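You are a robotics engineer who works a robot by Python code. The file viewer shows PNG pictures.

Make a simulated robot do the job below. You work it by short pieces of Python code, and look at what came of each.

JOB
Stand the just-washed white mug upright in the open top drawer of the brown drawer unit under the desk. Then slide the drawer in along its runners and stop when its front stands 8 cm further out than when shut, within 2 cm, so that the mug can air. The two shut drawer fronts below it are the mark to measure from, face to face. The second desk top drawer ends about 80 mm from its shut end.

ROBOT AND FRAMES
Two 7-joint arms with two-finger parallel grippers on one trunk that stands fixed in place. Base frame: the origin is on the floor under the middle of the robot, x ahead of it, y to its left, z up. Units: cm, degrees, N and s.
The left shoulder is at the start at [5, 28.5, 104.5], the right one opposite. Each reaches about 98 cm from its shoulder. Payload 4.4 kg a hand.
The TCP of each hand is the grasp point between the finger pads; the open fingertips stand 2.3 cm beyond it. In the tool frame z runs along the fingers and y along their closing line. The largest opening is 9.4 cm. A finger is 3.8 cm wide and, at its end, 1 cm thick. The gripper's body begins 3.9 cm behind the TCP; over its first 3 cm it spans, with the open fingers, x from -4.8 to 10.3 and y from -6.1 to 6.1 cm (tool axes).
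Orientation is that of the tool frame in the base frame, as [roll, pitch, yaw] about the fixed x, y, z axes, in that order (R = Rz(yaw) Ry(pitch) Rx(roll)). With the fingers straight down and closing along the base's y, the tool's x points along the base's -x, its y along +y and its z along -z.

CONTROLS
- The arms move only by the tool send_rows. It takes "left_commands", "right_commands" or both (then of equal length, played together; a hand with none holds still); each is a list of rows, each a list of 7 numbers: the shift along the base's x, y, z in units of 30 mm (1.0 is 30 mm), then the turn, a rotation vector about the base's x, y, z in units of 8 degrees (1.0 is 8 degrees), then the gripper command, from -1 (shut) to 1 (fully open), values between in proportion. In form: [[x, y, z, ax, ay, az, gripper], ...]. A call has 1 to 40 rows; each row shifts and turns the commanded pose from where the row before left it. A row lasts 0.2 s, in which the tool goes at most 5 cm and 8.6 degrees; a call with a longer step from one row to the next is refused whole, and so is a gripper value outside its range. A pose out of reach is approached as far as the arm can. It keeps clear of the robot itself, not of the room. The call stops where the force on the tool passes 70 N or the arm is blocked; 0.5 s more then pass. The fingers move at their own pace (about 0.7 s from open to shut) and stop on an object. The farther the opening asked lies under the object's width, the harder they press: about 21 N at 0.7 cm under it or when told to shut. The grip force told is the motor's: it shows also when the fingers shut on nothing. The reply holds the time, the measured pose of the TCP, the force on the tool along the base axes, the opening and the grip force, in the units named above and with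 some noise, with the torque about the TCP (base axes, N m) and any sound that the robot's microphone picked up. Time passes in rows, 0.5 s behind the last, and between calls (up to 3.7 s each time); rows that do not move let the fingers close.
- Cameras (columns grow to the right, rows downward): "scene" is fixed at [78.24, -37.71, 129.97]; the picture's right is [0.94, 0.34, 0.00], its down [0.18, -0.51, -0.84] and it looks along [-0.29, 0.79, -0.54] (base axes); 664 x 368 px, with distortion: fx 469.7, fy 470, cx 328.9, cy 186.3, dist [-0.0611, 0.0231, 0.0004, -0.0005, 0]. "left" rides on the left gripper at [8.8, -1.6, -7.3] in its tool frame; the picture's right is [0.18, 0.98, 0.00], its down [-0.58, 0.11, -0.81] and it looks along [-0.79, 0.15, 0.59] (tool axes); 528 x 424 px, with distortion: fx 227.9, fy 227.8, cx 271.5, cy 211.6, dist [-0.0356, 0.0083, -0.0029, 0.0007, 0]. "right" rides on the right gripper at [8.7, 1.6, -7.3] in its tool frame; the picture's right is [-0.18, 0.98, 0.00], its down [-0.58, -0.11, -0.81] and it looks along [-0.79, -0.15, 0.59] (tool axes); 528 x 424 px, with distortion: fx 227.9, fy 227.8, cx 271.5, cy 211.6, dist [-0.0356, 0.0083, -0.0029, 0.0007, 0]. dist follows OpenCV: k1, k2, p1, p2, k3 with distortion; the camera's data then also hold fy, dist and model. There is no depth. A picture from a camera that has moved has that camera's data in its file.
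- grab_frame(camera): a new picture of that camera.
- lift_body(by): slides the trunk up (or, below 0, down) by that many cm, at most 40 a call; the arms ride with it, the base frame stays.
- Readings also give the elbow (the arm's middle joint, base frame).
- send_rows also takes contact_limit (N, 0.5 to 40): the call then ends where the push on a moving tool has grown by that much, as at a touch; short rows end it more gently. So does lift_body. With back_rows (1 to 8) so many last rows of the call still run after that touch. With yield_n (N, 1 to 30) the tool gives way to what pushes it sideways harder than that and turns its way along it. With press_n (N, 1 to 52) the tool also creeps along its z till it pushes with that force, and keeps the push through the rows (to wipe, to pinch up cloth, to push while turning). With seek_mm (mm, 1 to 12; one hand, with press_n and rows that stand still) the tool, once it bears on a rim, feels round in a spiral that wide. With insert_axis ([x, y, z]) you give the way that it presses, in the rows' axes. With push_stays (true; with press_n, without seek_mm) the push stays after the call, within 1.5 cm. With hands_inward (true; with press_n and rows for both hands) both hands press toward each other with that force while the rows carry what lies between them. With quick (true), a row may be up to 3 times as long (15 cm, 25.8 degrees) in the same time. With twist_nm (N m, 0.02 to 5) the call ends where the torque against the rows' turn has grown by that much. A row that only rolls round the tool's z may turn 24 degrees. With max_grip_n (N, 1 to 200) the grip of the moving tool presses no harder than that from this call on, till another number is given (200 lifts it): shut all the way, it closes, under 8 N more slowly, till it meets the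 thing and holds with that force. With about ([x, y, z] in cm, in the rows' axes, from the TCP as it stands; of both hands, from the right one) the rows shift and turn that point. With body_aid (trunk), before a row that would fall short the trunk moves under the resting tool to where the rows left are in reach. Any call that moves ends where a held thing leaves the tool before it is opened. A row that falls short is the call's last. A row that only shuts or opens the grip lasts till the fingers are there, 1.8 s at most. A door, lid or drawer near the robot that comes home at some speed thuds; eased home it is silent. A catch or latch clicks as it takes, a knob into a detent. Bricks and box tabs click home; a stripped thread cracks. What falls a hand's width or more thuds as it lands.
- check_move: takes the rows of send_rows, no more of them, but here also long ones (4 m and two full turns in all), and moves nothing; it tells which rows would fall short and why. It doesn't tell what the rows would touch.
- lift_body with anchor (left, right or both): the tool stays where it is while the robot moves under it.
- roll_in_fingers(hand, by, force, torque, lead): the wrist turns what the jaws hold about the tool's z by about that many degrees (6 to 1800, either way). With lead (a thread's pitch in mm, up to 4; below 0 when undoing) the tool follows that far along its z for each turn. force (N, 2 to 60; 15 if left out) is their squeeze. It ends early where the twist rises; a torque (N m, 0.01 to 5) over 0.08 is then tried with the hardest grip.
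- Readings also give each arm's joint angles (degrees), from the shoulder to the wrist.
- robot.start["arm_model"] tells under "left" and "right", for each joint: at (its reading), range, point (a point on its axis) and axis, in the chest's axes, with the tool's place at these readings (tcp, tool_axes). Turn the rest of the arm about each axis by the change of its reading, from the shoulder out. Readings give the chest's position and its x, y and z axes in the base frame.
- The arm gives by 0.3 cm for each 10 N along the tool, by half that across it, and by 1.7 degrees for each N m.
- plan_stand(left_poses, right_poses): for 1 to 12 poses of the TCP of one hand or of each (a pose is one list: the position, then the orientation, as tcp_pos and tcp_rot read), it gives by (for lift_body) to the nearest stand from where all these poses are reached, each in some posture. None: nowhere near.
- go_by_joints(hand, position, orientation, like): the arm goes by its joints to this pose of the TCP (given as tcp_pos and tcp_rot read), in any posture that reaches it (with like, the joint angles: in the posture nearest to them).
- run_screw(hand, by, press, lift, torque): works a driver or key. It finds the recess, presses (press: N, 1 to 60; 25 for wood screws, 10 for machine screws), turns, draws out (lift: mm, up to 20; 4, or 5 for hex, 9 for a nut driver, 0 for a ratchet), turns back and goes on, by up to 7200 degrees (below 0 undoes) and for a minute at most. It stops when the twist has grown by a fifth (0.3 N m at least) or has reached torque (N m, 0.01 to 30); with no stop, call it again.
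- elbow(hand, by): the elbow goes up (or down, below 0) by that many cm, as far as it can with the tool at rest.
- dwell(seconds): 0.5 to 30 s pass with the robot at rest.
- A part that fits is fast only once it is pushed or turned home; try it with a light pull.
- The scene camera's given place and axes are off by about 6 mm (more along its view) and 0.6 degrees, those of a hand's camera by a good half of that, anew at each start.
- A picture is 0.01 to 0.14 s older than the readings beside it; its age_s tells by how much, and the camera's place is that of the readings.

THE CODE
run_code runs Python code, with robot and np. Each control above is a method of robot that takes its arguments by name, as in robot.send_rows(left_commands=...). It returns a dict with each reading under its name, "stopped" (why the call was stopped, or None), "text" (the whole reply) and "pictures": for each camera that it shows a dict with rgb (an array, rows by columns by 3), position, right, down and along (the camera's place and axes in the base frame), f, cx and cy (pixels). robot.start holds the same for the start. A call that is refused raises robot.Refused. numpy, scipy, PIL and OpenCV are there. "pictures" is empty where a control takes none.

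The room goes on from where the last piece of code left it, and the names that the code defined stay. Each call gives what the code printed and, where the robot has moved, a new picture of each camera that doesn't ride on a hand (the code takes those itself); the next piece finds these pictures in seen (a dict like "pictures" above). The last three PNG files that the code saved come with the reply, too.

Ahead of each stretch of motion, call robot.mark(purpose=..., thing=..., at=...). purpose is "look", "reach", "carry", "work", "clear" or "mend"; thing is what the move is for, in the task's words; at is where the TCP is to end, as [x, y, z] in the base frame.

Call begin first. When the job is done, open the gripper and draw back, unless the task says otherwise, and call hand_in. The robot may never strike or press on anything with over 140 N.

Request:
begin()

```text
The code runs in /workdir/runs/start0.
time_s: 0.0
left_tcp_pos: [47.41, 54.82, 94.8]
left_tcp_rot: [-179.9, 0.0, -179.9]
left_wrist_force: [0.4, 0.7, 0.7]
left_torque: [0.02, -0.01, 0.01]
left_gripper_width: 9.42
left_gripper_force: 0.1
left_joint angles: [33.0, 73.5, -13.6, 110.0, 83.2, -113.7, 25.2]
left_elbow: [13.38, 68.52, 94.99]
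right_tcp_pos: [58.78, 4.73, 98.85]
right_tcp_rot: [-180.0, 0.0, 179.9]
right_wrist_force: [0.3, 0.5, 1.2]
right_torque: [0.01, -0.02, -0.03]
right_gripper_width: 9.37
right_gripper_force: 0.1
right_joint angles: [94.9, 8.6, -81.9, 82.9, -86.2, 99.3, -104.9]
right_elbow: [46.51, -32.77, 108.26]
trunk travel left (down, up): [-12.5, 43.9]
chest position: [-0.01, -0.0, 104.52]
chest axes: [[1.0, -0.0002, 0.0], [0.0002, 1.0, 0.0], [0.0, 0.0, 1.0]]
at 0 s; pictures: scene
```

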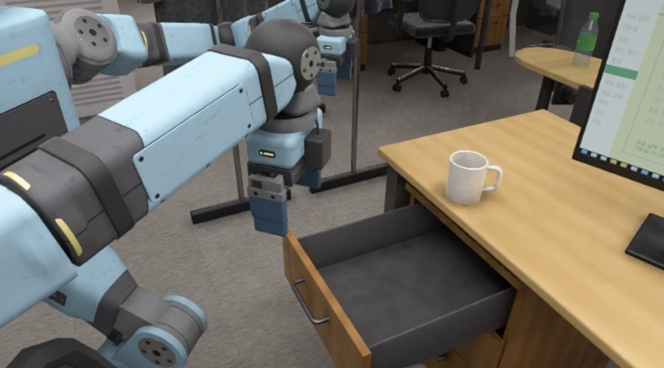

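```python
from PIL import Image
import cv2, json
print(robot.start.keys())
P={}
for c in ['scene','left','right']:
    r=robot.grab_frame(camera=c)
    p=r['pictures'][c]; P[c]=p
    print(c,{k:v for k,v in p.items() if k!='rgb'})
    im=Image.fromarray(p['rgb']); im.resize((im.width*2,im.height*2),Image.LANCZOS).save(f'{c}0.png')
print(robot.start['arm_model'])
```

```text
dict_keys(['stopped', 'text', 'time_s', 'left_tcp_pos', 'left_tcp_rot', 'left_wrist_force', 'left_torque', 'left_gripper_width', 'left_gripper_force', 'left_joint angles', 'left_elbow', 'right_tcp_pos', 'right_tcp_rot', 'right_wrist_force', 'right_torque', 'right_gripper_width', 'right_gripper_force', 'right_joint angles', 'right_elbow', 'trunk travel left (down, up)', 'chest position', 'chest axes', 'pictures', 'arm_model'])
scene {'position': array([ 78.24, -37.71, 129.97]), 'right': array([0.9408, 0.3388, 0.    ]), 'down': array([ 0.1819, -0.505 , -0.8438]), 'along': array([-0.2859,  0.7939, -0.5367]), 'f': 469.7, 'cx': 328.9, 'cy': 186.3, 'fy': 470.0, 'dist': array([-0.0611,  0.0231,  0.0004, -0.0005,  0.    ]), 'model': 'radial', 'age_s': 0.05}
left {'position': array([ 38.62,  53.18, 102.13]), 'right': array([-1.846e-01,  9.828e-01,  4.000e-04]), 'down': array([0.5819, 0.109 , 0.806 ]), 'along': array([ 0.792 ,  0.149 , -0.5921]), 'f': 227.9, 'cx': 271.5, 'cy': 211.6, 'fy': 227.8, 'dist': array([-0.0356,  0.0083, -0.0029,  0.0007,  0.    ]), 'model': 'radial', 'age_s': 0.046}
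right {'position': array([ 50.08,   6.43, 106.13]), 'right': array([ 1.858e-01,  9.826e-01, -2.000e-04]), 'down': array([ 0.5819, -0.1098,  0.8057]), 'along': array([ 0.7918, -0.1498, -0.5923]), 'f': 227.9, 'cx': 271.5, 'cy': 211.6, 'fy': 227.8, 'dist': array([-0.0356,  0.0083, -0.0029,  0.0007,  0.    ]), 'model': 'radial', 'age_s': 0.046}
{'left': {'at': [33.05, 73.46, -13.59, 109.96, 83.24, -113.72, 25.22], 'range': [[-66.0, 170.0], [-23.0, 147.0], [-147.0, 147.0], [2.0, 144.0], [-164.0, 164.0], [-115.0, 115.0], [-172.0, 172.0]], 'point': [[5.0, 20.94, 0.0], [5.0, 28.5, 0.0], [6.96, 40.58, -3.01], [13.4, 68.63, -9.34], [24.93, 65.39, -4.41], [47.46, 54.78, 6.53], [47.46, 54.78, 1.03]], 'axis': [[0.0, -1.0, 0.0], [0.8382, 0.0, 0.5453], [-0.1553, -0.9586, 0.2387], [0.3111, -0.2768, -0.9092], [-0.8283, 0.3901, -0.4022], [-0.4261, -0.9047, 0.0], [0.0001, 0.0, 1.0]], 'slides': [False, False, False, False, False, False, False], 'tcp': [47.46, 54.78, -9.67], 'tool_axes': [[-1.0, 0.0001, 0.0001], [0.0001, 1.0, 0.0], [-0.0001, 0.0, -1.0]]}, 'right': {'at': [94.94, 8.56, -81.92, 82.88, -86.2, 99.35, -104.95], 'range': [[-66.0, 170.0], [-23.0, 147.0], [-147.0, 147.0], [2.0, 144.0], [-164.0, 164.0], [-115.0, 115.0], [-172.0, 172.0]], 'point': [[5.0, -20.94, 0.0], [5.0, -28.5, 0.0], [17.41, -30.38, 1.07], [46.65, -32.79, 3.88], [51.84, -21.13, 6.09], [58.8, 4.79, 10.5], [58.8, 4.79, 5.0]], 'axis': [[0.0, -1.0, 0.0], [0.0861, 0.0, -0.9963], [0.9852, -0.1488, 0.0851], [-0.1061, -0.139, 0.9846], [0.2559, 0.953, 0.1621], [-0.9658, 0.2593, -0.0001], [0.0, -0.0004, -1.0]], 'slides': [False, False, False, False, False, False, False], 'tcp': [58.8, 4.78, -5.7], 'tool_axes': [[-1.0, 0.0014, 0.0], [0.0014, 1.0, -0.0004], [0.0, -0.0004, -1.0]]}}
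at 0 s; pictures: scene0.png, left0.png, right0.png
```

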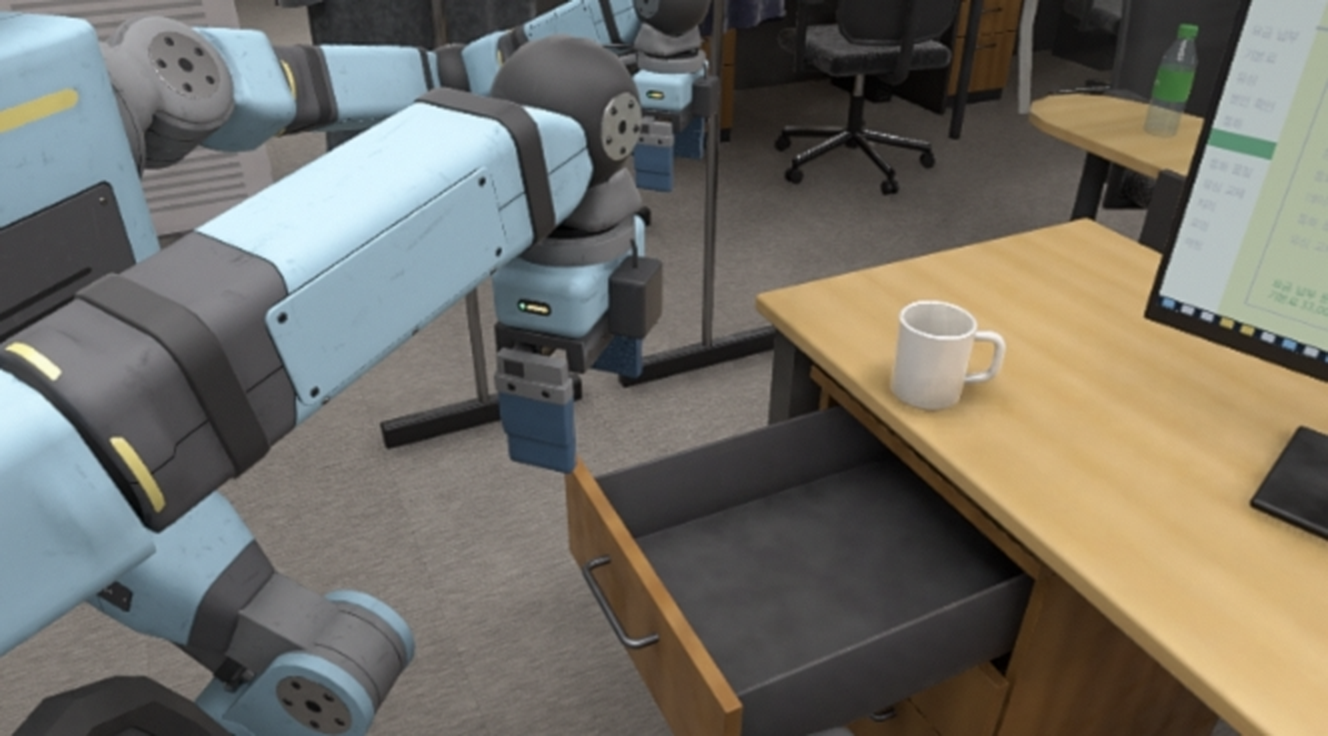

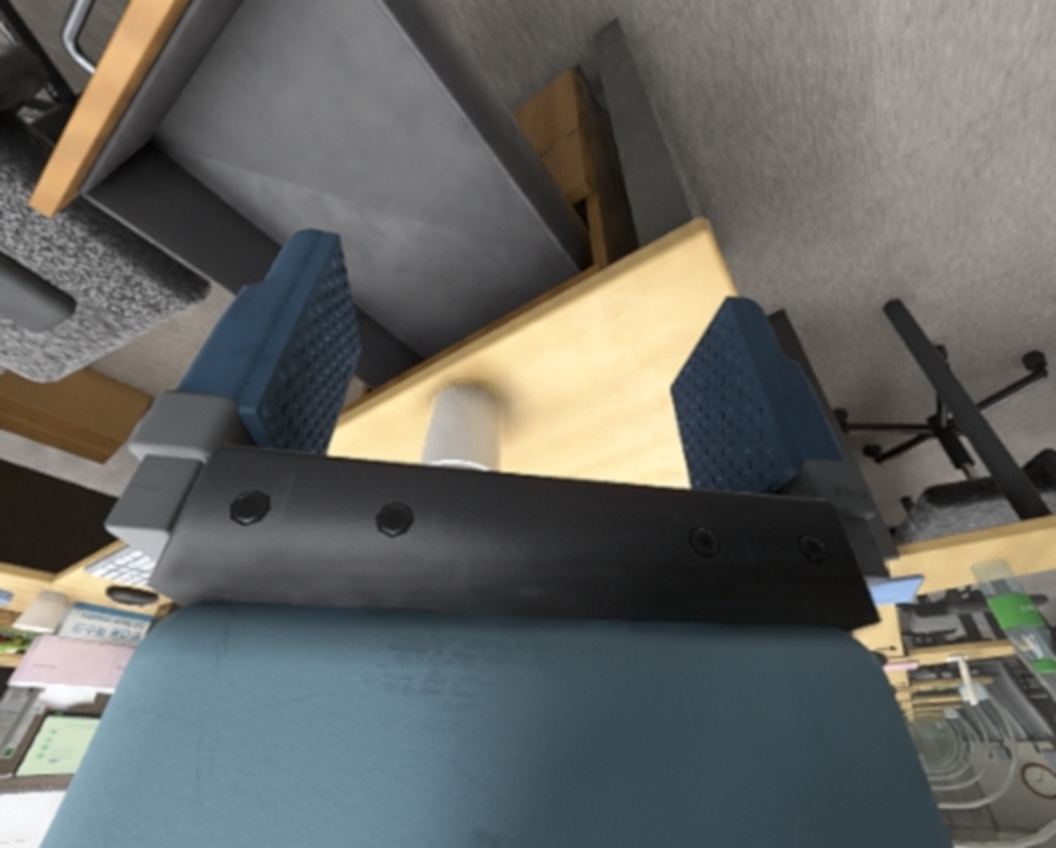

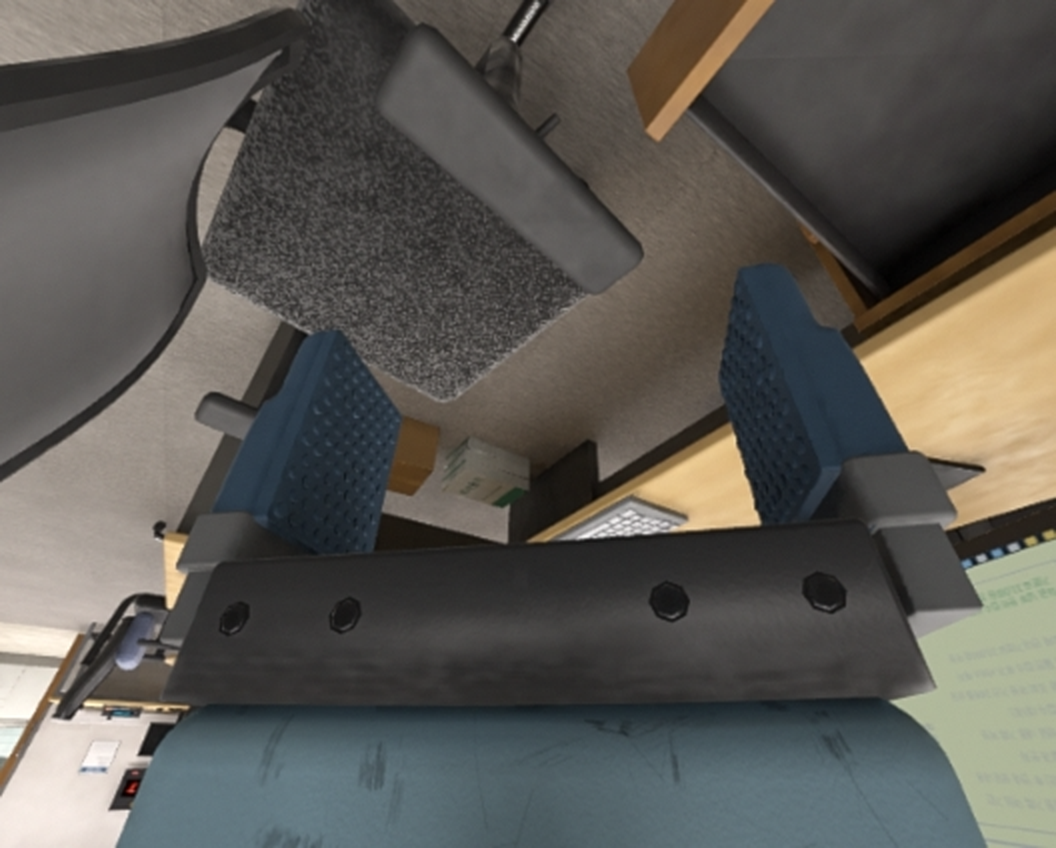

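```python
def K(p): return np.array([[p['f'],0,p['cx']],[0,p['fy'],p['cy']],[0,0,1]])
def Rm(p): return np.array([p['right'],p['down'],p['along']]).T
def ray(p,u,v):
    n=cv2.undistortPointsIter(np.array([[[u,v]]],float),K(p),np.array(p['dist'],float),None,None,(3,50,1e-9))[0,0]
    d=Rm(p)@np.array([n[0],n[1],1]); return np.array(p['position'],float),d/np.linalg.norm(d)
def proj(p,X):
    X=np.atleast_2d(np.array(X,float)); c=(X-p['position'])@np.linalg.inv(Rm(p)).T
    return cv2.projectPoints(c,np.zeros(3),np.zeros(3),K(p),np.array(p['dist'],float))[0][:,0]
def onz(p,u,v,z):
    o,d=ray(p,u,v); return o+d*(z-o[2])/d[2]
def tri(*obs):
    A=np.zeros((3,3));b=np.zeros(3);rs=[]
    for p,u,v in obs:
        o,d=ray(p,u,v);M=np.eye(3)-np.outer(d,d);A+=M;b+=M@o;rs.append((o,M))
    X=np.linalg.solve(A,b); return X.round(2),[round(float(np.linalg.norm(M@(X-o))),2) for o,M in rs]
from PIL import ImageDraw
def crop(p,box,s,name,pts=None,gam=1.0,lines=None):
    x0,y0,x1,y1=box
    a=p['rgb'][y0:y1,x0:x1]
    a=(255*(a/255.)**gam).astype(np.uint8)
    im=Image.fromarray(a).resize(((x1-x0)*s,(y1-y0)*s),Image.BICUBIC)
    d=ImageDraw.Draw(im)
    st=10 if s>=6 else 20
    for x in range((x0//st+1)*st,x1,st):
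        X=(x-x0+.5)*s; d.line([X,0,X,8],fill=(255,0,0)); d.text((X-8,9),str(x),fill=(255,0,0))
        for y in range((y0//st+1)*st,y1,st):
            Y=(y-y0+.5)*s; d.ellipse([X-1,Y-1,X+1,Y+1],fill=(255,0,0))
    for y in range((y0//st+1)*st,y1,st):
        Y=(y-y0+.5)*s; d.line([0,Y,8,Y],fill=(255,0,0)); d.text((10,Y-5),str(y),fill=(255,0,0))
    if pts is not None:
        for u,v in proj(p,pts):
            X=(u-x0+.5)*s;Y=(v-y0+.5)*s; d.ellipse([X-2,Y-2,X+2,Y+2],fill=(0,255,0))
    if lines is not None:
        for L in lines:
            L=np.array(L,float)
            Q=np.vstack([np.linspace(L[i],L[i+1],12) for i in range(len(L)-1)])
            q=proj(p,Q); d.line([((u-x0+.5)*s,(v-y0+.5)*s) for u,v in q],fill=(0,255,0))
    im.save(name)
crop(P['scene'],(370,130,520,240),8,'a.png')
crop(P['scene'],(270,190,530,368),5,'b.png',gam=.7)
crop(P['left'],(0,0,380,250),4,'c.png',gam=.8)
```

```text
at 0 s; pictures: a.png, b.png, c.png
```

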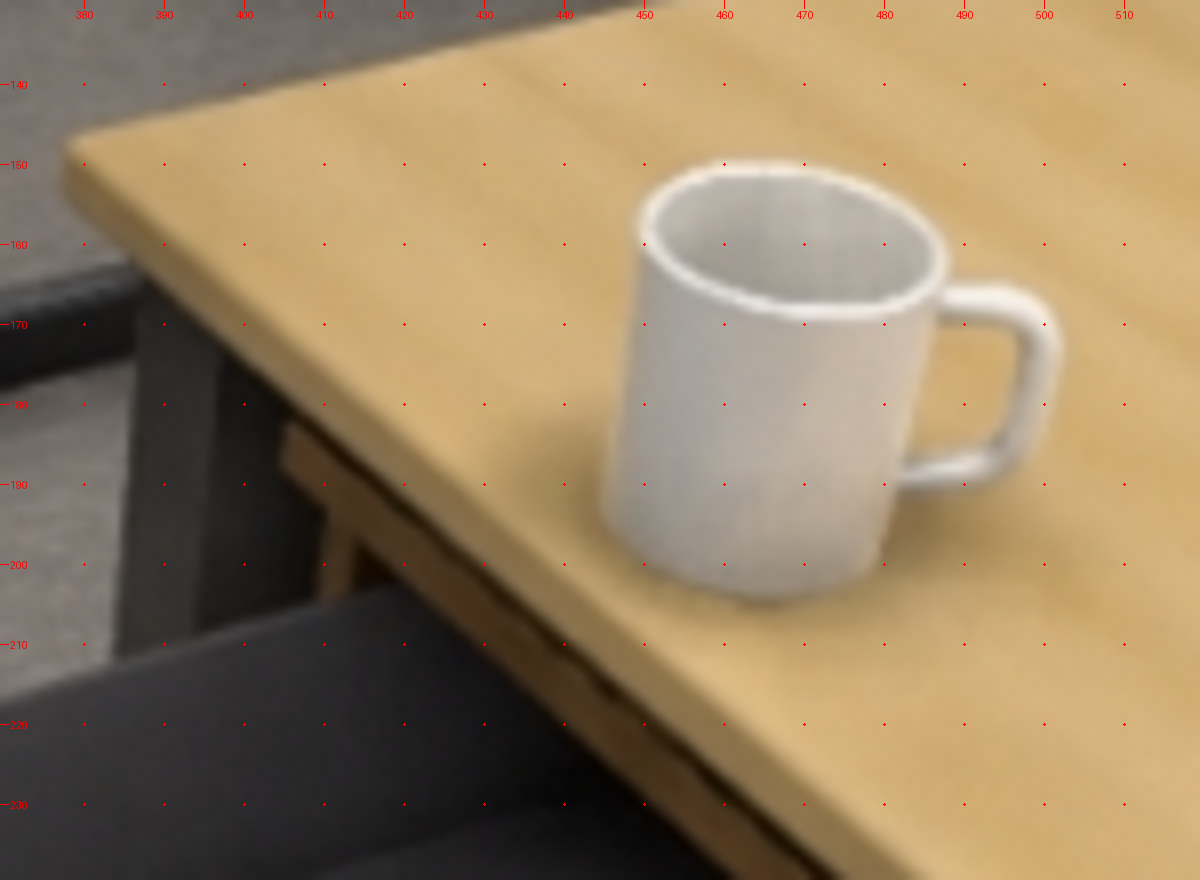

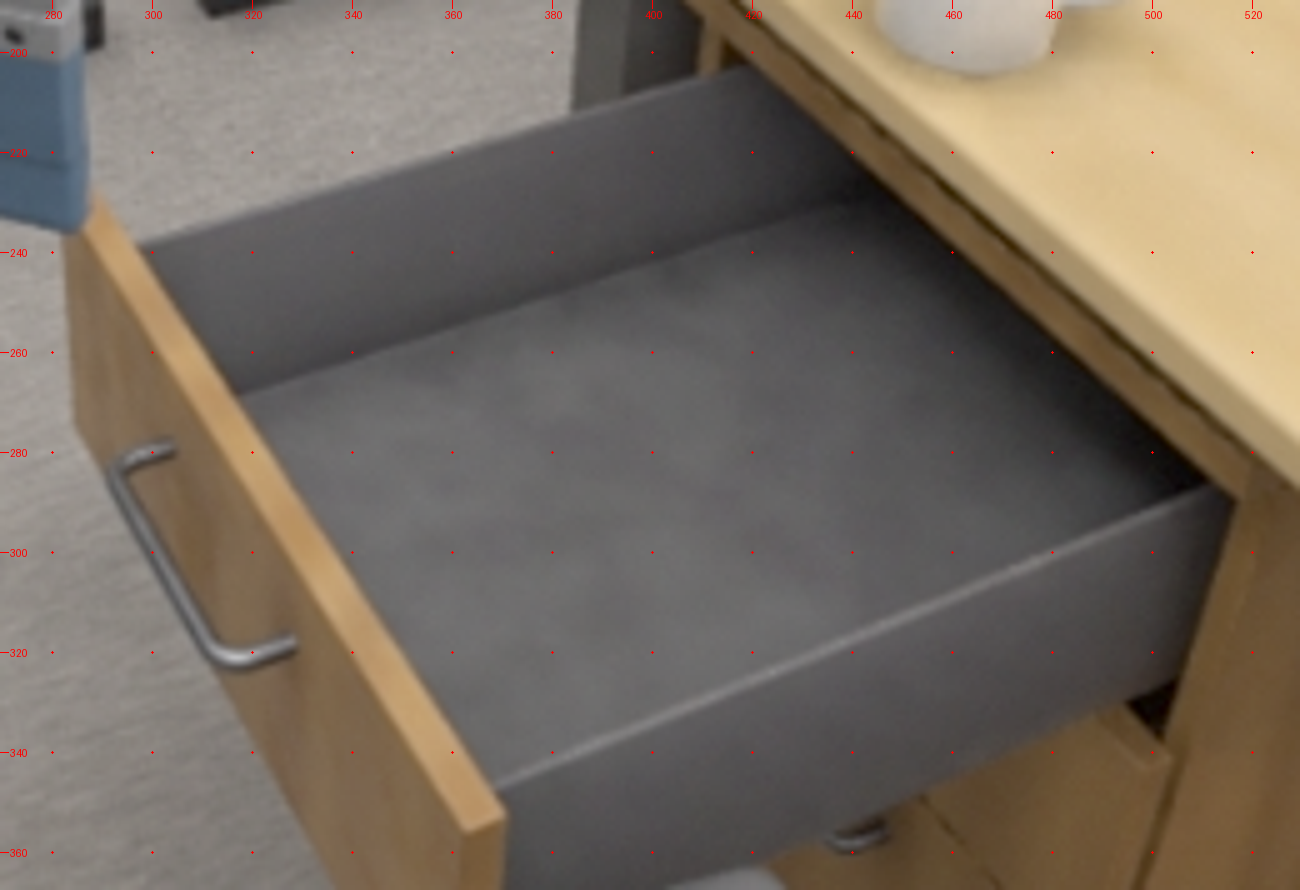

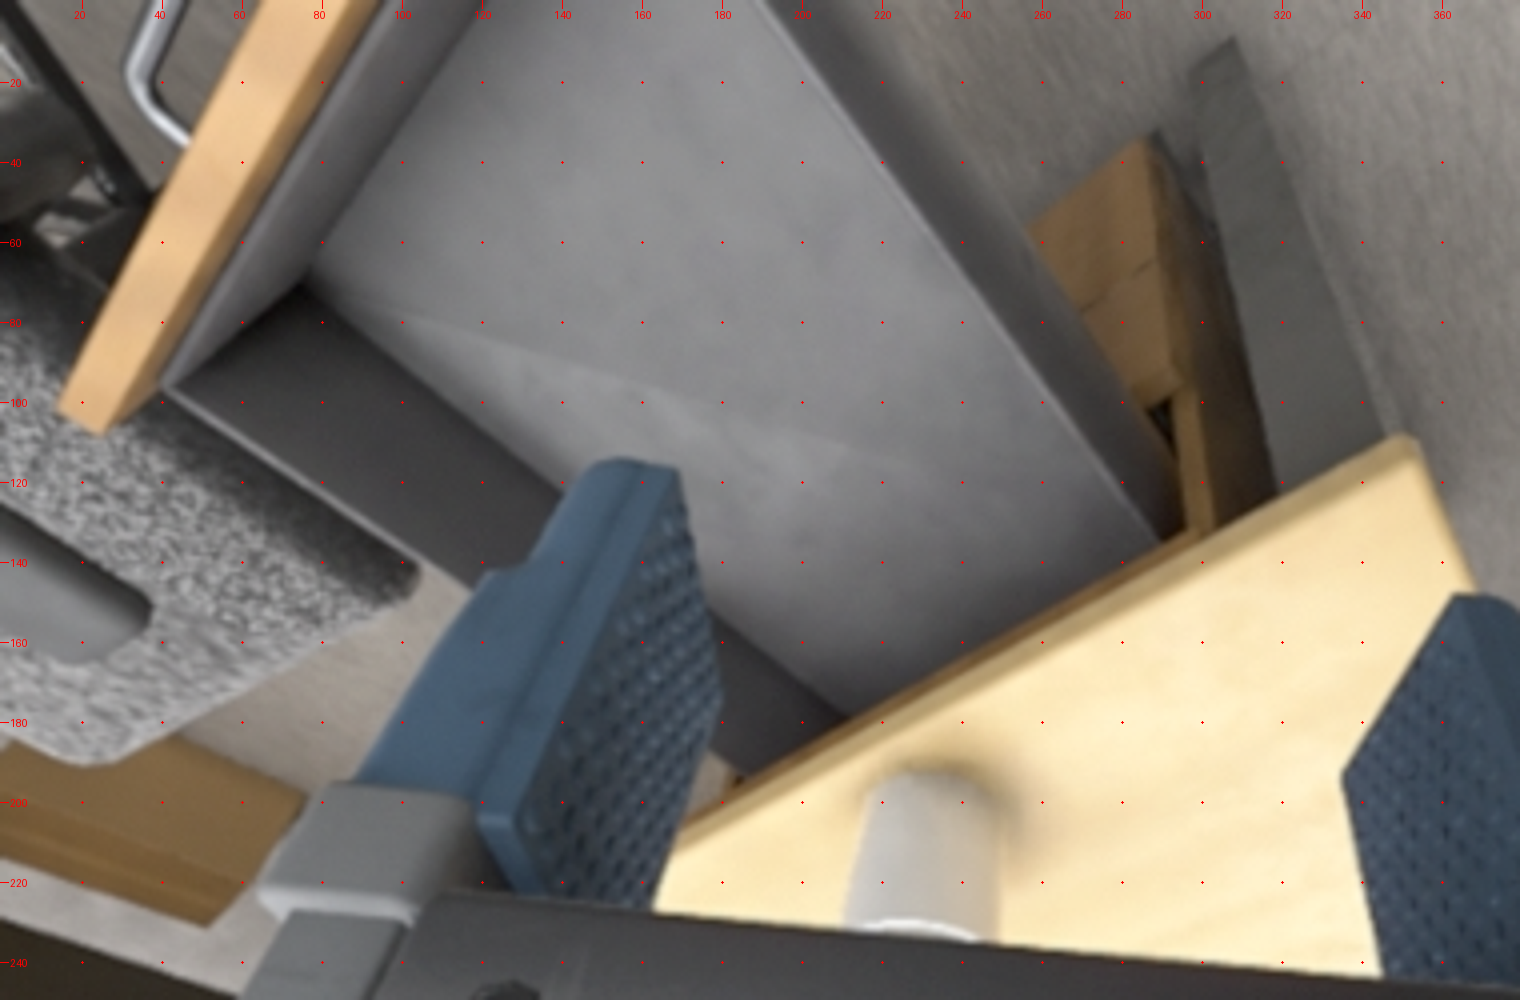

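```python
crop(P['right'],(290,0,528,200),6,'a.png',gam=.7)
S,L,R=P['scene'],P['left'],P['right']
print('desk corner top',tri((S,378.3,147.3),(L,353.5,112)))
print('front near outer',tri((S,362.5,355.7),(L,13.5,102)))
print('front near inner',tri((S,370.5,353),(L,25,108.3)))
print('front near outer3',tri((S,362.5,355.7),(L,13.5,102),(R,322.5,65)))
print('front near inner3',tri((S,370.5,353),(L,25,108.3),(R,329,70)))
print('handle corner',tri((S,315,321),(L,34,20)))
```

```text
desk corner top (array([53.45, 67.52, 73.22]), [0.51, 0.51])
front near outer (array([66.42, 12.19, 63.8 ]), [0.12, 0.12])
front near inner (array([67.5 , 13.28, 63.65]), [0.1, 0.1])
front near outer3 (array([66.74, 11.97, 63.96]), [0.39, 0.32, 0.56])
front near inner3 (array([67.8 , 13.06, 63.8 ]), [0.36, 0.31, 0.54])
handle corner (array([54.68, 19.94, 59.59]), [0.04, 0.04])
at 0 s; pictures: a.png
```

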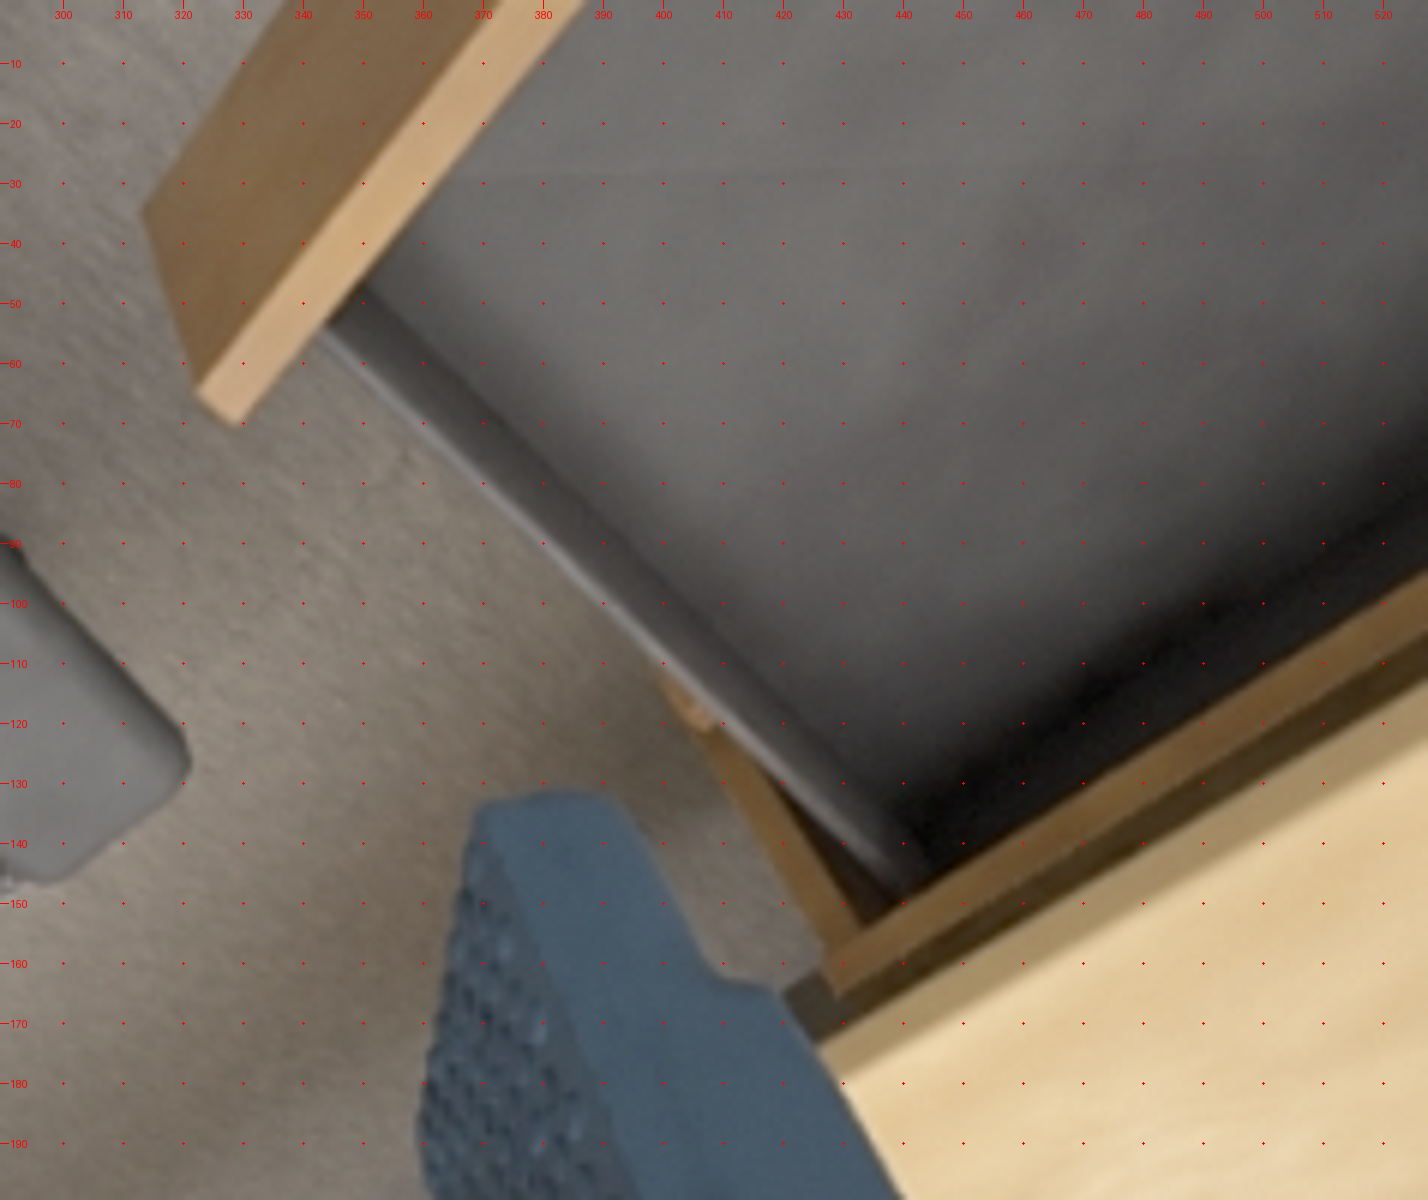

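```python
for n,pp in [('S front inner edge',[(S,370.5,353),(S,289.5,229.5)]),('L front outer',[(L,13.5,102),(L,66.5,0)]),('R outer',[(R,322,65),(R,372,0)])]:
    a,b=[onz(*q,63.8) for q in pp]; d=b-a; print(n,a.round(1),b.round(1),np.degrees(np.arctan2(d[1],d[0])),np.linalg.norm(d))
for n,pp in [('S desk',[(S,530,279),(S,378.3,147.3)]),('L desk',[(L,168,212.5),(L,353.5,113)]),('R',[(R,430,180),(R,527,122)])]:
    a,b=[onz(*q,73.2) for q in pp]; d=b-a; print(n,a.round(1),b.round(1),np.degrees(np.arctan2(d[1],d[0])),np.linalg.norm(d))
print('2nd front near top inner',tri((S,503.5,341),(R,407,121.3)))
print('cab top near',tri((S,520,281.5),(R,429,165.5)))
crop(S,(400,260,560,368),8,'a.png',gam=.6)
crop(L,(240,20,370,150),8,'b.png',gam=.6)
```

```text
S front inner edge [67.4 13.1 63.8] [40.7 39.7 63.8] 135.06509353722717 37.71074011896766
L front outer [66.5 12.2 63.8] [50.1 28.7 63.8] 134.9357483088057 23.276365493668898
R outer [67.4 11.8 63.8] [60.2 18.8 63.8] 135.54406102220793 10.04142835326959
S desk [91.  29.9 73.2] [53.7 68.3 73.2] 134.18330596821775 53.576335806011734
L desk [81.8 38.4 73.2] [53.1 67.2 73.2] 134.92026386779705 40.69132100643179
R [89.4 32.5 73.2] [77.9 43.5 73.2] 136.59867864521877 15.897673469446408
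2nd front near top inner (array([90.99, 36.  , 50.12]), [0.18, 0.18])
cab top near (array([90.34, 34.55, 68.2 ]), [0.01, 0.01])
at 0 s; pictures: a.png, b.png
```

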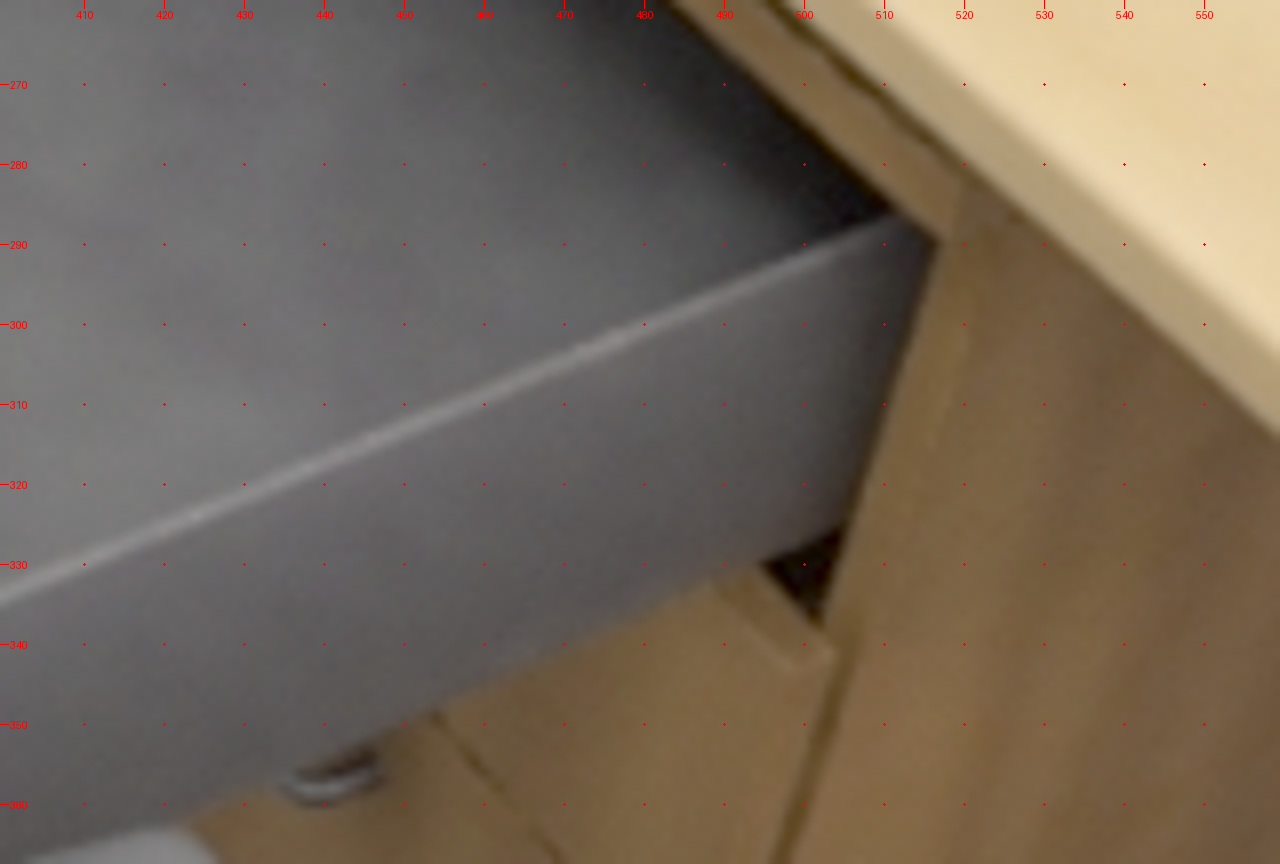

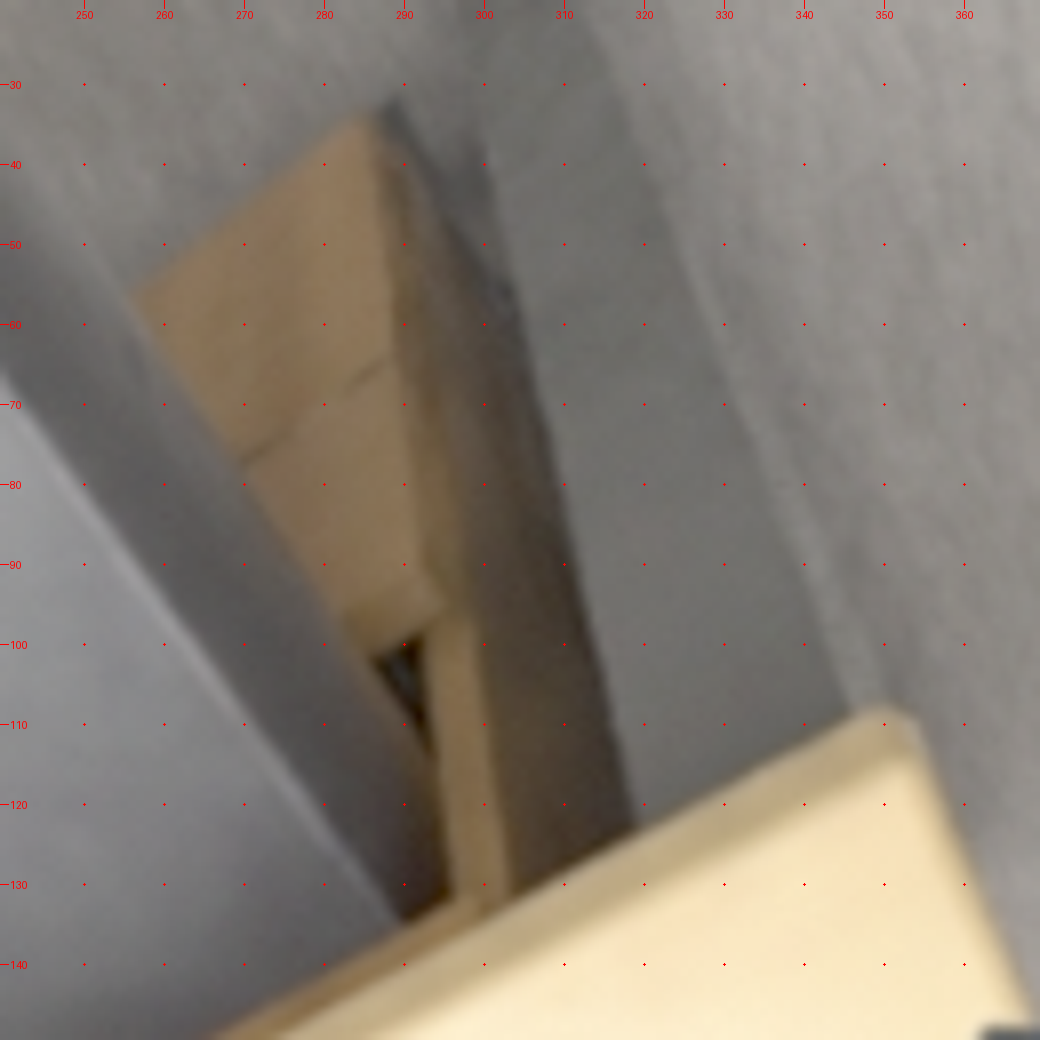

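```python
from scipy.optimize import least_squares
from scipy.spatial.transform import Rotation as Rot
m0=dict(th=45,uf=55.6,t=1.7,wn=-38.5,wf=-.7,zt=63.8,zb=50.4,us=88.2,z2=50.1,ud=85.5,zd=73.2,wd=10,zfl=52,wi1=-36,wi2=-3,zs=61,ui=58,uh=52.7,zh=59.6,
        mx=73,my=54,mr=4,mh=9.5,zc=65)
def W(m,u,w,z):
    a=np.radians(m['th']); c0=np.array([70,30.]); u0=100/2**.5; w0=-40/2**.5
    q=c0+(u-u0)*np.array([np.cos(a),np.sin(a)])+(w-w0)*np.array([-np.sin(a),np.cos(a)])
    return np.array([q[0],q[1],z])
def corr(p,e):
    q=dict(p); R0=Rm(p); R1=R0@Rot.from_rotvec(np.radians(e[3:])).as_matrix()
    q['position']=np.array(p['position'])+R0@e[:3]; q['right'],q['down'],q['along']=R1.T; return q
pics={'S':('scene',S),'L':('left',L),'R':('right',R)}
pts=[('S','uf,wn,zt',362.5,355.7),('S','uf+t,wn,zt',370.7,353),('S','uf+t,wf,zt',289.5,229.3),('S','uf,wf,zb',284.3,274.5),
('L','uf,wn,zt',13.5,102),('L','uf+t,wn,zt',25,108.5),('R','uf,wn,zt',322,65.2),('R','uf+t,wn,zt',328.8,70.7),('R','uf,wn,zb',312.8,34.5),
('S','us,wn,z2',498.7,343),('S','us+t,wn,z2',504,340.7),('R','us+t,wn,z2',407,121.5),('R','us,wn,z2',403,118.5),('L','us,wf,z2',292.7,91),('L','us+t,wf,z2',296,96),
('S','ud,wd,zd',377.8,147.3),('L','ud,wd,zd',354.5,113),('L','ui,wi1,zfl',75,70),('L','ui,wi1,zs',42,96)]
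lns=[('L','uf,wn,zt','uf,wf,zt',66.5,0),('R','uf,wn,zt','uf,wf,zt',372.5,0),('R','uf+t,wn,zt','uf+t,wf,zt',387,0),
('S','ud,wn,zd','ud,wd,zd',550,291.5),('L','ud,wn,zd','ud,wd,zd',168,212.5),('R','ud,wn,zd','ud,wd,zd',430,180),('R','ud,wn,zd','ud,wd,zd',527,122),
('S','uf,wi2,zfl','us,wi2,zfl',318,268.5),('S','uf,wi2,zfl','us,wi2,zfl',430,232),('L','uf,wi1,zfl','us,wi1,zfl',140,123),('L','uf,wi1,zfl','us,wi1,zfl',211,178),
('R','uf,wi1,zfl','us,wi1,zfl',351,46),('R','uf,wi1,zs','us,wi1,zs',344.5,53),('L','uf,wi1,zs','us,wi1,zs',117,145.5),('S','uf,wi1,zs','us,wi1,zs',400,333),('S','uf,wi1,zs','us,wi1,zs',500,290.8),
('S','uf,wi2,zs','us,wi2,zs',298,239.5),('S','uf,wi2,zs','us,wi2,zs',418,203.7),('L','uf,wi2,zs','us,wi2,zs',188,0),('L','uf,wi2,zs','us,wi2,zs',280,121),
('S','uh,wn,zh','uh,wf,zh',300,298.5),('L','uh,wn,zh','uh,wf,zh',40,4),('S','us,wn,zc','us,wf,zc',516.5,290),('R','us,wn,zc','us,wf,zc',434,154),('S','us,wn,zc','us,wf,zc',414,197)]
# mug outline: circle points (pic, height expr, u, v) and side silhouettes
circ=[('S','mh',449.3,158),('S','mh',487.8,162),('S','mh',465,149.5),('S','mh',473,169.6),('S','mh',480,153.2),('S','mh',457,166.3),('S','0',465,204.5),('S','0',452,201),('L','0',232,192),('L','mh',227,229.3)]
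sil=[('S',447,178),('S',444.8,191),('S',484,180),('S',480.3,195),('L',213.5,215),('L',249,215),('L',216.5,202)]
keys=list(m0)
def resid(x):
    m=dict(zip(keys,x)); E={c:x[len(keys)+6*i:len(keys)+6*i+6] for i,c in enumerate(['scene','left','right'])}
    C={k:corr(p,E[c]) for k,(c,p) in pics.items()}; r=[]
    ev=lambda s:W(m,*eval(s,{},m))
    for k,s,u,v in pts: r+=list(proj(C[k],ev(s))[0]-[u,v])
    for k,a,b,u,v in lns:
        o,d=ray(C[k],u,v); n=np.cross(ev(a)-o,ev(b)-o); r.append(C[k]['f']*n@d/np.linalg.norm(n))
    for k,h,u,v in circ:
        z=m['zd']+eval(h,{},m); X=onz(C[k],u,v,z); r.append((np.hypot(X[0]-m['mx'],X[1]-m['my'])-m['mr']+(0.2 if h=='0' else 0))*.7*C[k]['f']/np.linalg.norm(X-C[k]['position']))
    for k,u,v in sil:
        o,d=ray(C[k],u,v); dd=d[:2]/np.linalg.norm(d[:2]); q=np.array([m['mx'],m['my']])-o[:2]
        r.append((abs(dd[0]*q[1]-dd[1]*q[0])-m['mr'])*C[k]['f']/np.linalg.norm([*q,o[2]-78]))
    for c,(a,b) in zip(E,[(.45,.4),(.25,.25),(.25,.25)]): r+=list(.7*E[c][:3]/a)+list(.7*E[c][3:]/b)
    return np.array(r)
def fit():
    global M,E,sol
    sol=least_squares(resid,np.r_[[m0[k] for k in keys],np.zeros(18)],loss='soft_l1',diff_step=None)
    sd=.7*np.sqrt(np.diag(np.linalg.pinv(sol.jac.T@sol.jac)))
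    M=dict(zip(keys,sol.x)); E={c:sol.x[len(keys)+6*i:len(keys)+6*i+6] for i,c in enumerate(['scene','left','right'])}
    print({k:f'{M[k]:.2f}±{s:.2f}' for k,s in zip(keys,sd)}); print({c:e.round(2) for c,e in E.items()}); print(sol.fun.round(1))
fit()
Sc=corr(S,E['scene'])
for z in (80.5,81,81.5,82): print(z,onz(Sc,487.5,166.5,z)-[M['mx'],M['my'],0],onz(Sc,495,167,z)-[M['mx'],M['my'],0])
def UW(X):
    a=np.radians(M['th']); q=np.array(X[:2])-[70,30]
    return np.array([q@[np.cos(a),np.sin(a)]+100/2**.5,q@[-np.sin(a),np.cos(a)]-40/2**.5,X[2]]).round(2)
print('posts',UW(onz(Sc,304,279.3,M['zh'])),UW(onz(Sc,328,318,M['zh'])))
```

```text
{'th': '45.25±0.22', 'uf': '55.54±0.25', 't': '1.59±0.07', 'wn': '-39.06±0.25', 'wf': '-0.57±0.31', 'zt': '63.60±0.43', 'zb': '49.08±0.61', 'us': '89.19±0.45', 'z2': '48.48±0.63', 'ud': '86.13±0.36', 'zd': '72.60±0.39', 'wd': '9.84±0.29', 'zfl': '50.29±0.53', 'wi1': '-35.99±0.26', 'wi2': '-3.22±0.27', 'zs': '61.32±0.45', 'ui': '57.85±0.28', 'uh': '52.54±0.28', 'zh': '59.06±0.59', 'mx': '77.24±0.33', 'my': '52.45±0.30', 'mr': '3.85±0.07', 'mh': '8.92±0.14', 'zc': '64.59±0.53'}
{'scene': array([ 0.48,  0.13,  0.13, -0.37, -0.05, -0.02]), 'left': array([ 0.03,  0.33, -0.05, -0.03, -0.14,  0.  ]), 'right': array([-0.14, -0.33, -0.05,  0.05, -0.02, -0.15])}
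[ 0.4  0.3  0.5 -0.4 -1.3 -3.   0.7  0.4  0.3 -0.4  0.   0.1  0.1 -0.6
  0.1 -0.3 -0.   1.2  0.1  0.2  0.5 -0.2 -0.2 -0.   0.6 -0.  -0.5 -0.5
 -0.4  0.  -1.  -0.5 -0.1  0.4 -1.  -0.1  1.  -0.1  0.8  0.1  0.5  1.6
 -1.4  0.2 -0.7 -0.2 -0.2  0.5 -0.2 -1.1  0.1 -0.4  0.6 -0.1  0.3 -0.
  0.9 -0.8 -0.  -0.  -0.4  0.7 -0.1  0.4  0.2  2.   0.7  1.3  0.9 -0.2
 -0.3 -0.2  0.4 -0.3 -0.2  0.1 -0.4 -0.  -3.3 -0.6  0.7  0.2  0.2 -0.6
 -0.1 -0.   0.1  0.9 -0.1 -0.1 -0.4  0.  -0.4 -0.9 -0.1  0.1 -0.  -0.4]
80.5 [ 4.0142057   0.31746982 80.5       ] [ 5.51958016  0.64835404 80.5       ]
81 [ 3.98805468 -0.59827133 81.        ] [ 5.4781594  -0.27074343 81.        ]
81.5 [ 3.96190366 -1.51401249 81.5       ] [ 5.43673865 -1.18984091 81.5       ]
82 [ 3.93575264 -2.42975365 82.        ] [ 5.39531789 -2.10893838 82.        ]
posts [ 55.43 -13.62  59.06] [ 55.49 -25.45  59.06]
at 0 s; pictures: none, as the robot has not moved
```

```python
from scipy.interpolate import CubicSpline, PchipInterpolator
from scipy.spatial.transform import Slerp
last=robot.grab_frame(camera='left')
def RR(e): return Rot.from_euler('xyz',e,degrees=True)
def cur(): return np.array(last['left_tcp_pos'],float),RR(last['left_tcp_rot'])
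def rows_from(ps,Rs,gs):
    out=[]
    for i in range(1,len(ps)):
        out.append([*((ps[i]-ps[i-1])/3),*(np.degrees((Rs[i]*Rs[i-1].inv()).as_rotvec())/8),float(gs[i])])
    return [[float(v) for v in r] for r in out]
def ease(n,k=3):
    v=np.minimum(1,np.minimum(np.arange(n)+.5,n-np.arange(n)-.5)/k); return np.r_[0,np.cumsum(v)]/v.sum()
def line(p,Rg,g,n,k=3):
    p0,R0=cur(); s=np.clip(ease(n,k),0,1)
    Rs=Slerp([0,1],Rot.concatenate([R0,R0 if Rg is None else Rg]))(s)
    return rows_from([p0+(np.array(p)-p0)*t for t in s],Rs,[g]*(n+1))
def show(r):
    print({k:r[k] for k in ['stopped','time_s','left_tcp_pos','left_tcp_rot','left_wrist_force','left_torque','left_gripper_width','left_gripper_force','left_joint angles','left_elbow','chest position','right_tcp_pos']})
def send(rows,**kw):
    global last
    last=robot.send_rows(left_commands=rows,**kw); print(last['text']); return last
def snap(c,name=None,s=2):
    p=robot.grab_frame(camera=c)['pictures'][c]
    if name: im=Image.fromarray(p['rgb']); im.resize((im.width*s,im.height*s),Image.LANCZOS).save(name)
    return p
uu=np.array([np.cos(np.radians(45.1)),np.sin(np.radians(45.1)),0]); ww=np.array([-uu[1],uu[0],0]); zz=np.array([0,0,1.])
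def Rh(tilt):
    z=uu*np.cos(np.radians(tilt))-zz*np.sin(np.radians(tilt)); return Rot.from_matrix(np.array([ww,np.cross(z,ww),z]).T)
poses=[[77.2,52.5,79,180,0,205],[*W(M,68,-19.5,57),180,0,135],[*W(M,52,-19.5,59),*Rh(30).as_euler('xyz',degrees=True)],[*W(M,78,-19.5,59),*Rh(30).as_euler('xyz',degrees=True)]]
print(robot.plan_stand(left_poses=[[float(v) for v in p] for p in poses])['text'])
rows=line([77.2,52.5,89],RR([180,0,205]),1,11)
print(robot.check_move(left_commands=rows+[[0,0,-10/3,0,0,0,1]])['text'])
print('monitor',onz(Sc,626,250,73.5),[onz(Sc,572,158,z) for z in (82,86,90)])
```

```text
by: 0.0
Traceback (most recent call last):
  File "code6", line 32, in <module>
    rows=line([77.2,52.5,89],RR([180,0,205]),1,11)
  File "code6", line 15, in line
    p0,R0=cur(); s=np.clip(ease(n,k),0,1)
          ~~~^^
  File "code6", line 6, in cur
    def cur(): return np.array(last['left_tcp_pos'],float),RR(last['left_tcp_rot'])
                               ~~~~^^^^^^^^^^^^^^^^
KeyError: 'left_tcp_pos'
at 0 s; pictures: scene
```

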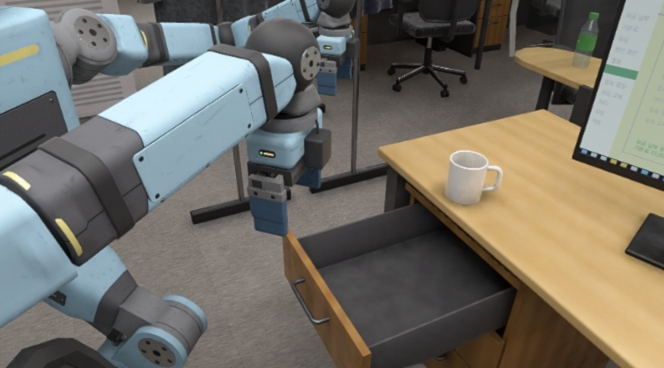

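```python
last=robot.start
rows=line([77.2,52.5,89],RR([180,0,205]),1,11)
print(robot.check_move(left_commands=rows+[[0,0,-10/3,0,0,0,1]])['text'])
print('monitor',onz(Sc,626,250,73.5),[onz(Sc,572,158,z) for z in (82,86,90)])
```

```text
every row is in reach
monitor [108.4930638   42.80129426  73.5       ] [array([97.94391201, 59.91792457, 82.        ]), array([96.33111989, 51.76355223, 86.        ]), array([94.71832777, 43.60917989, 90.        ])]
at 0 s; pictures: scene
```

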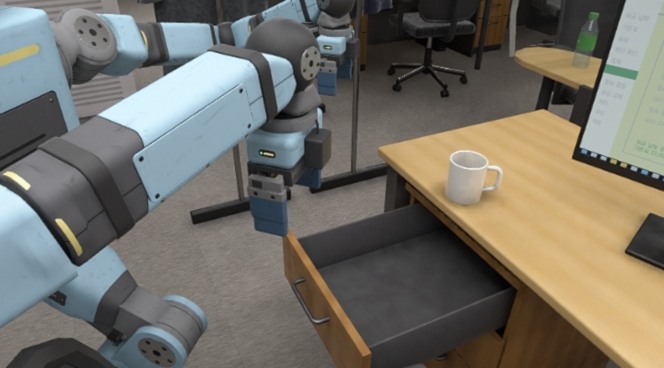

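```python
robot.mark(purpose='reach',thing='white mug',at=[77.2,52.5,79])
send(rows)
L1=snap('left','a.png'); S1=snap('scene','b.png')
```

```text
time_s: 2.6
left_tcp_pos: [77.13, 52.37, 89.09]
left_tcp_rot: [180.0, -0.3, -155.1]
left_wrist_force: [-0.2, 0.4, -0.7]
left_torque: [0.01, -0.01, 0.0]
left_gripper_width: 9.42
left_gripper_force: 0.1
left_joint angles: [76.1, 39.0, -54.6, 49.5, 64.2, -102.5, 29.2]
left_elbow: [37.99, 53.69, 97.97]
right_tcp_pos: [58.79, 4.72, 98.85]
right_tcp_rot: [-180.0, 0.0, 179.9]
right_wrist_force: [-0.7, 0.1, -0.3]
right_torque: [-0.02, 0.04, -0.02]
right_gripper_width: 9.37
right_gripper_force: 0.1
right_joint angles: [94.9, 8.6, -82.0, 82.9, -86.3, 99.3, -104.9]
right_elbow: [46.65, -32.86, 108.58]
left joints allow a turn about the tool's z of: [200.0, -150.0]
trunk travel left (down, up): [-12.5, 43.9]
chest position: [0.02, 0.03, 104.66]
chest axes: [[1.0, 0.0, 0.0], [0.0, 1.0, 0.0001], [0.0, -0.0001, 1.0]]
at 3 s; pictures: scene, a.png, b.png
```

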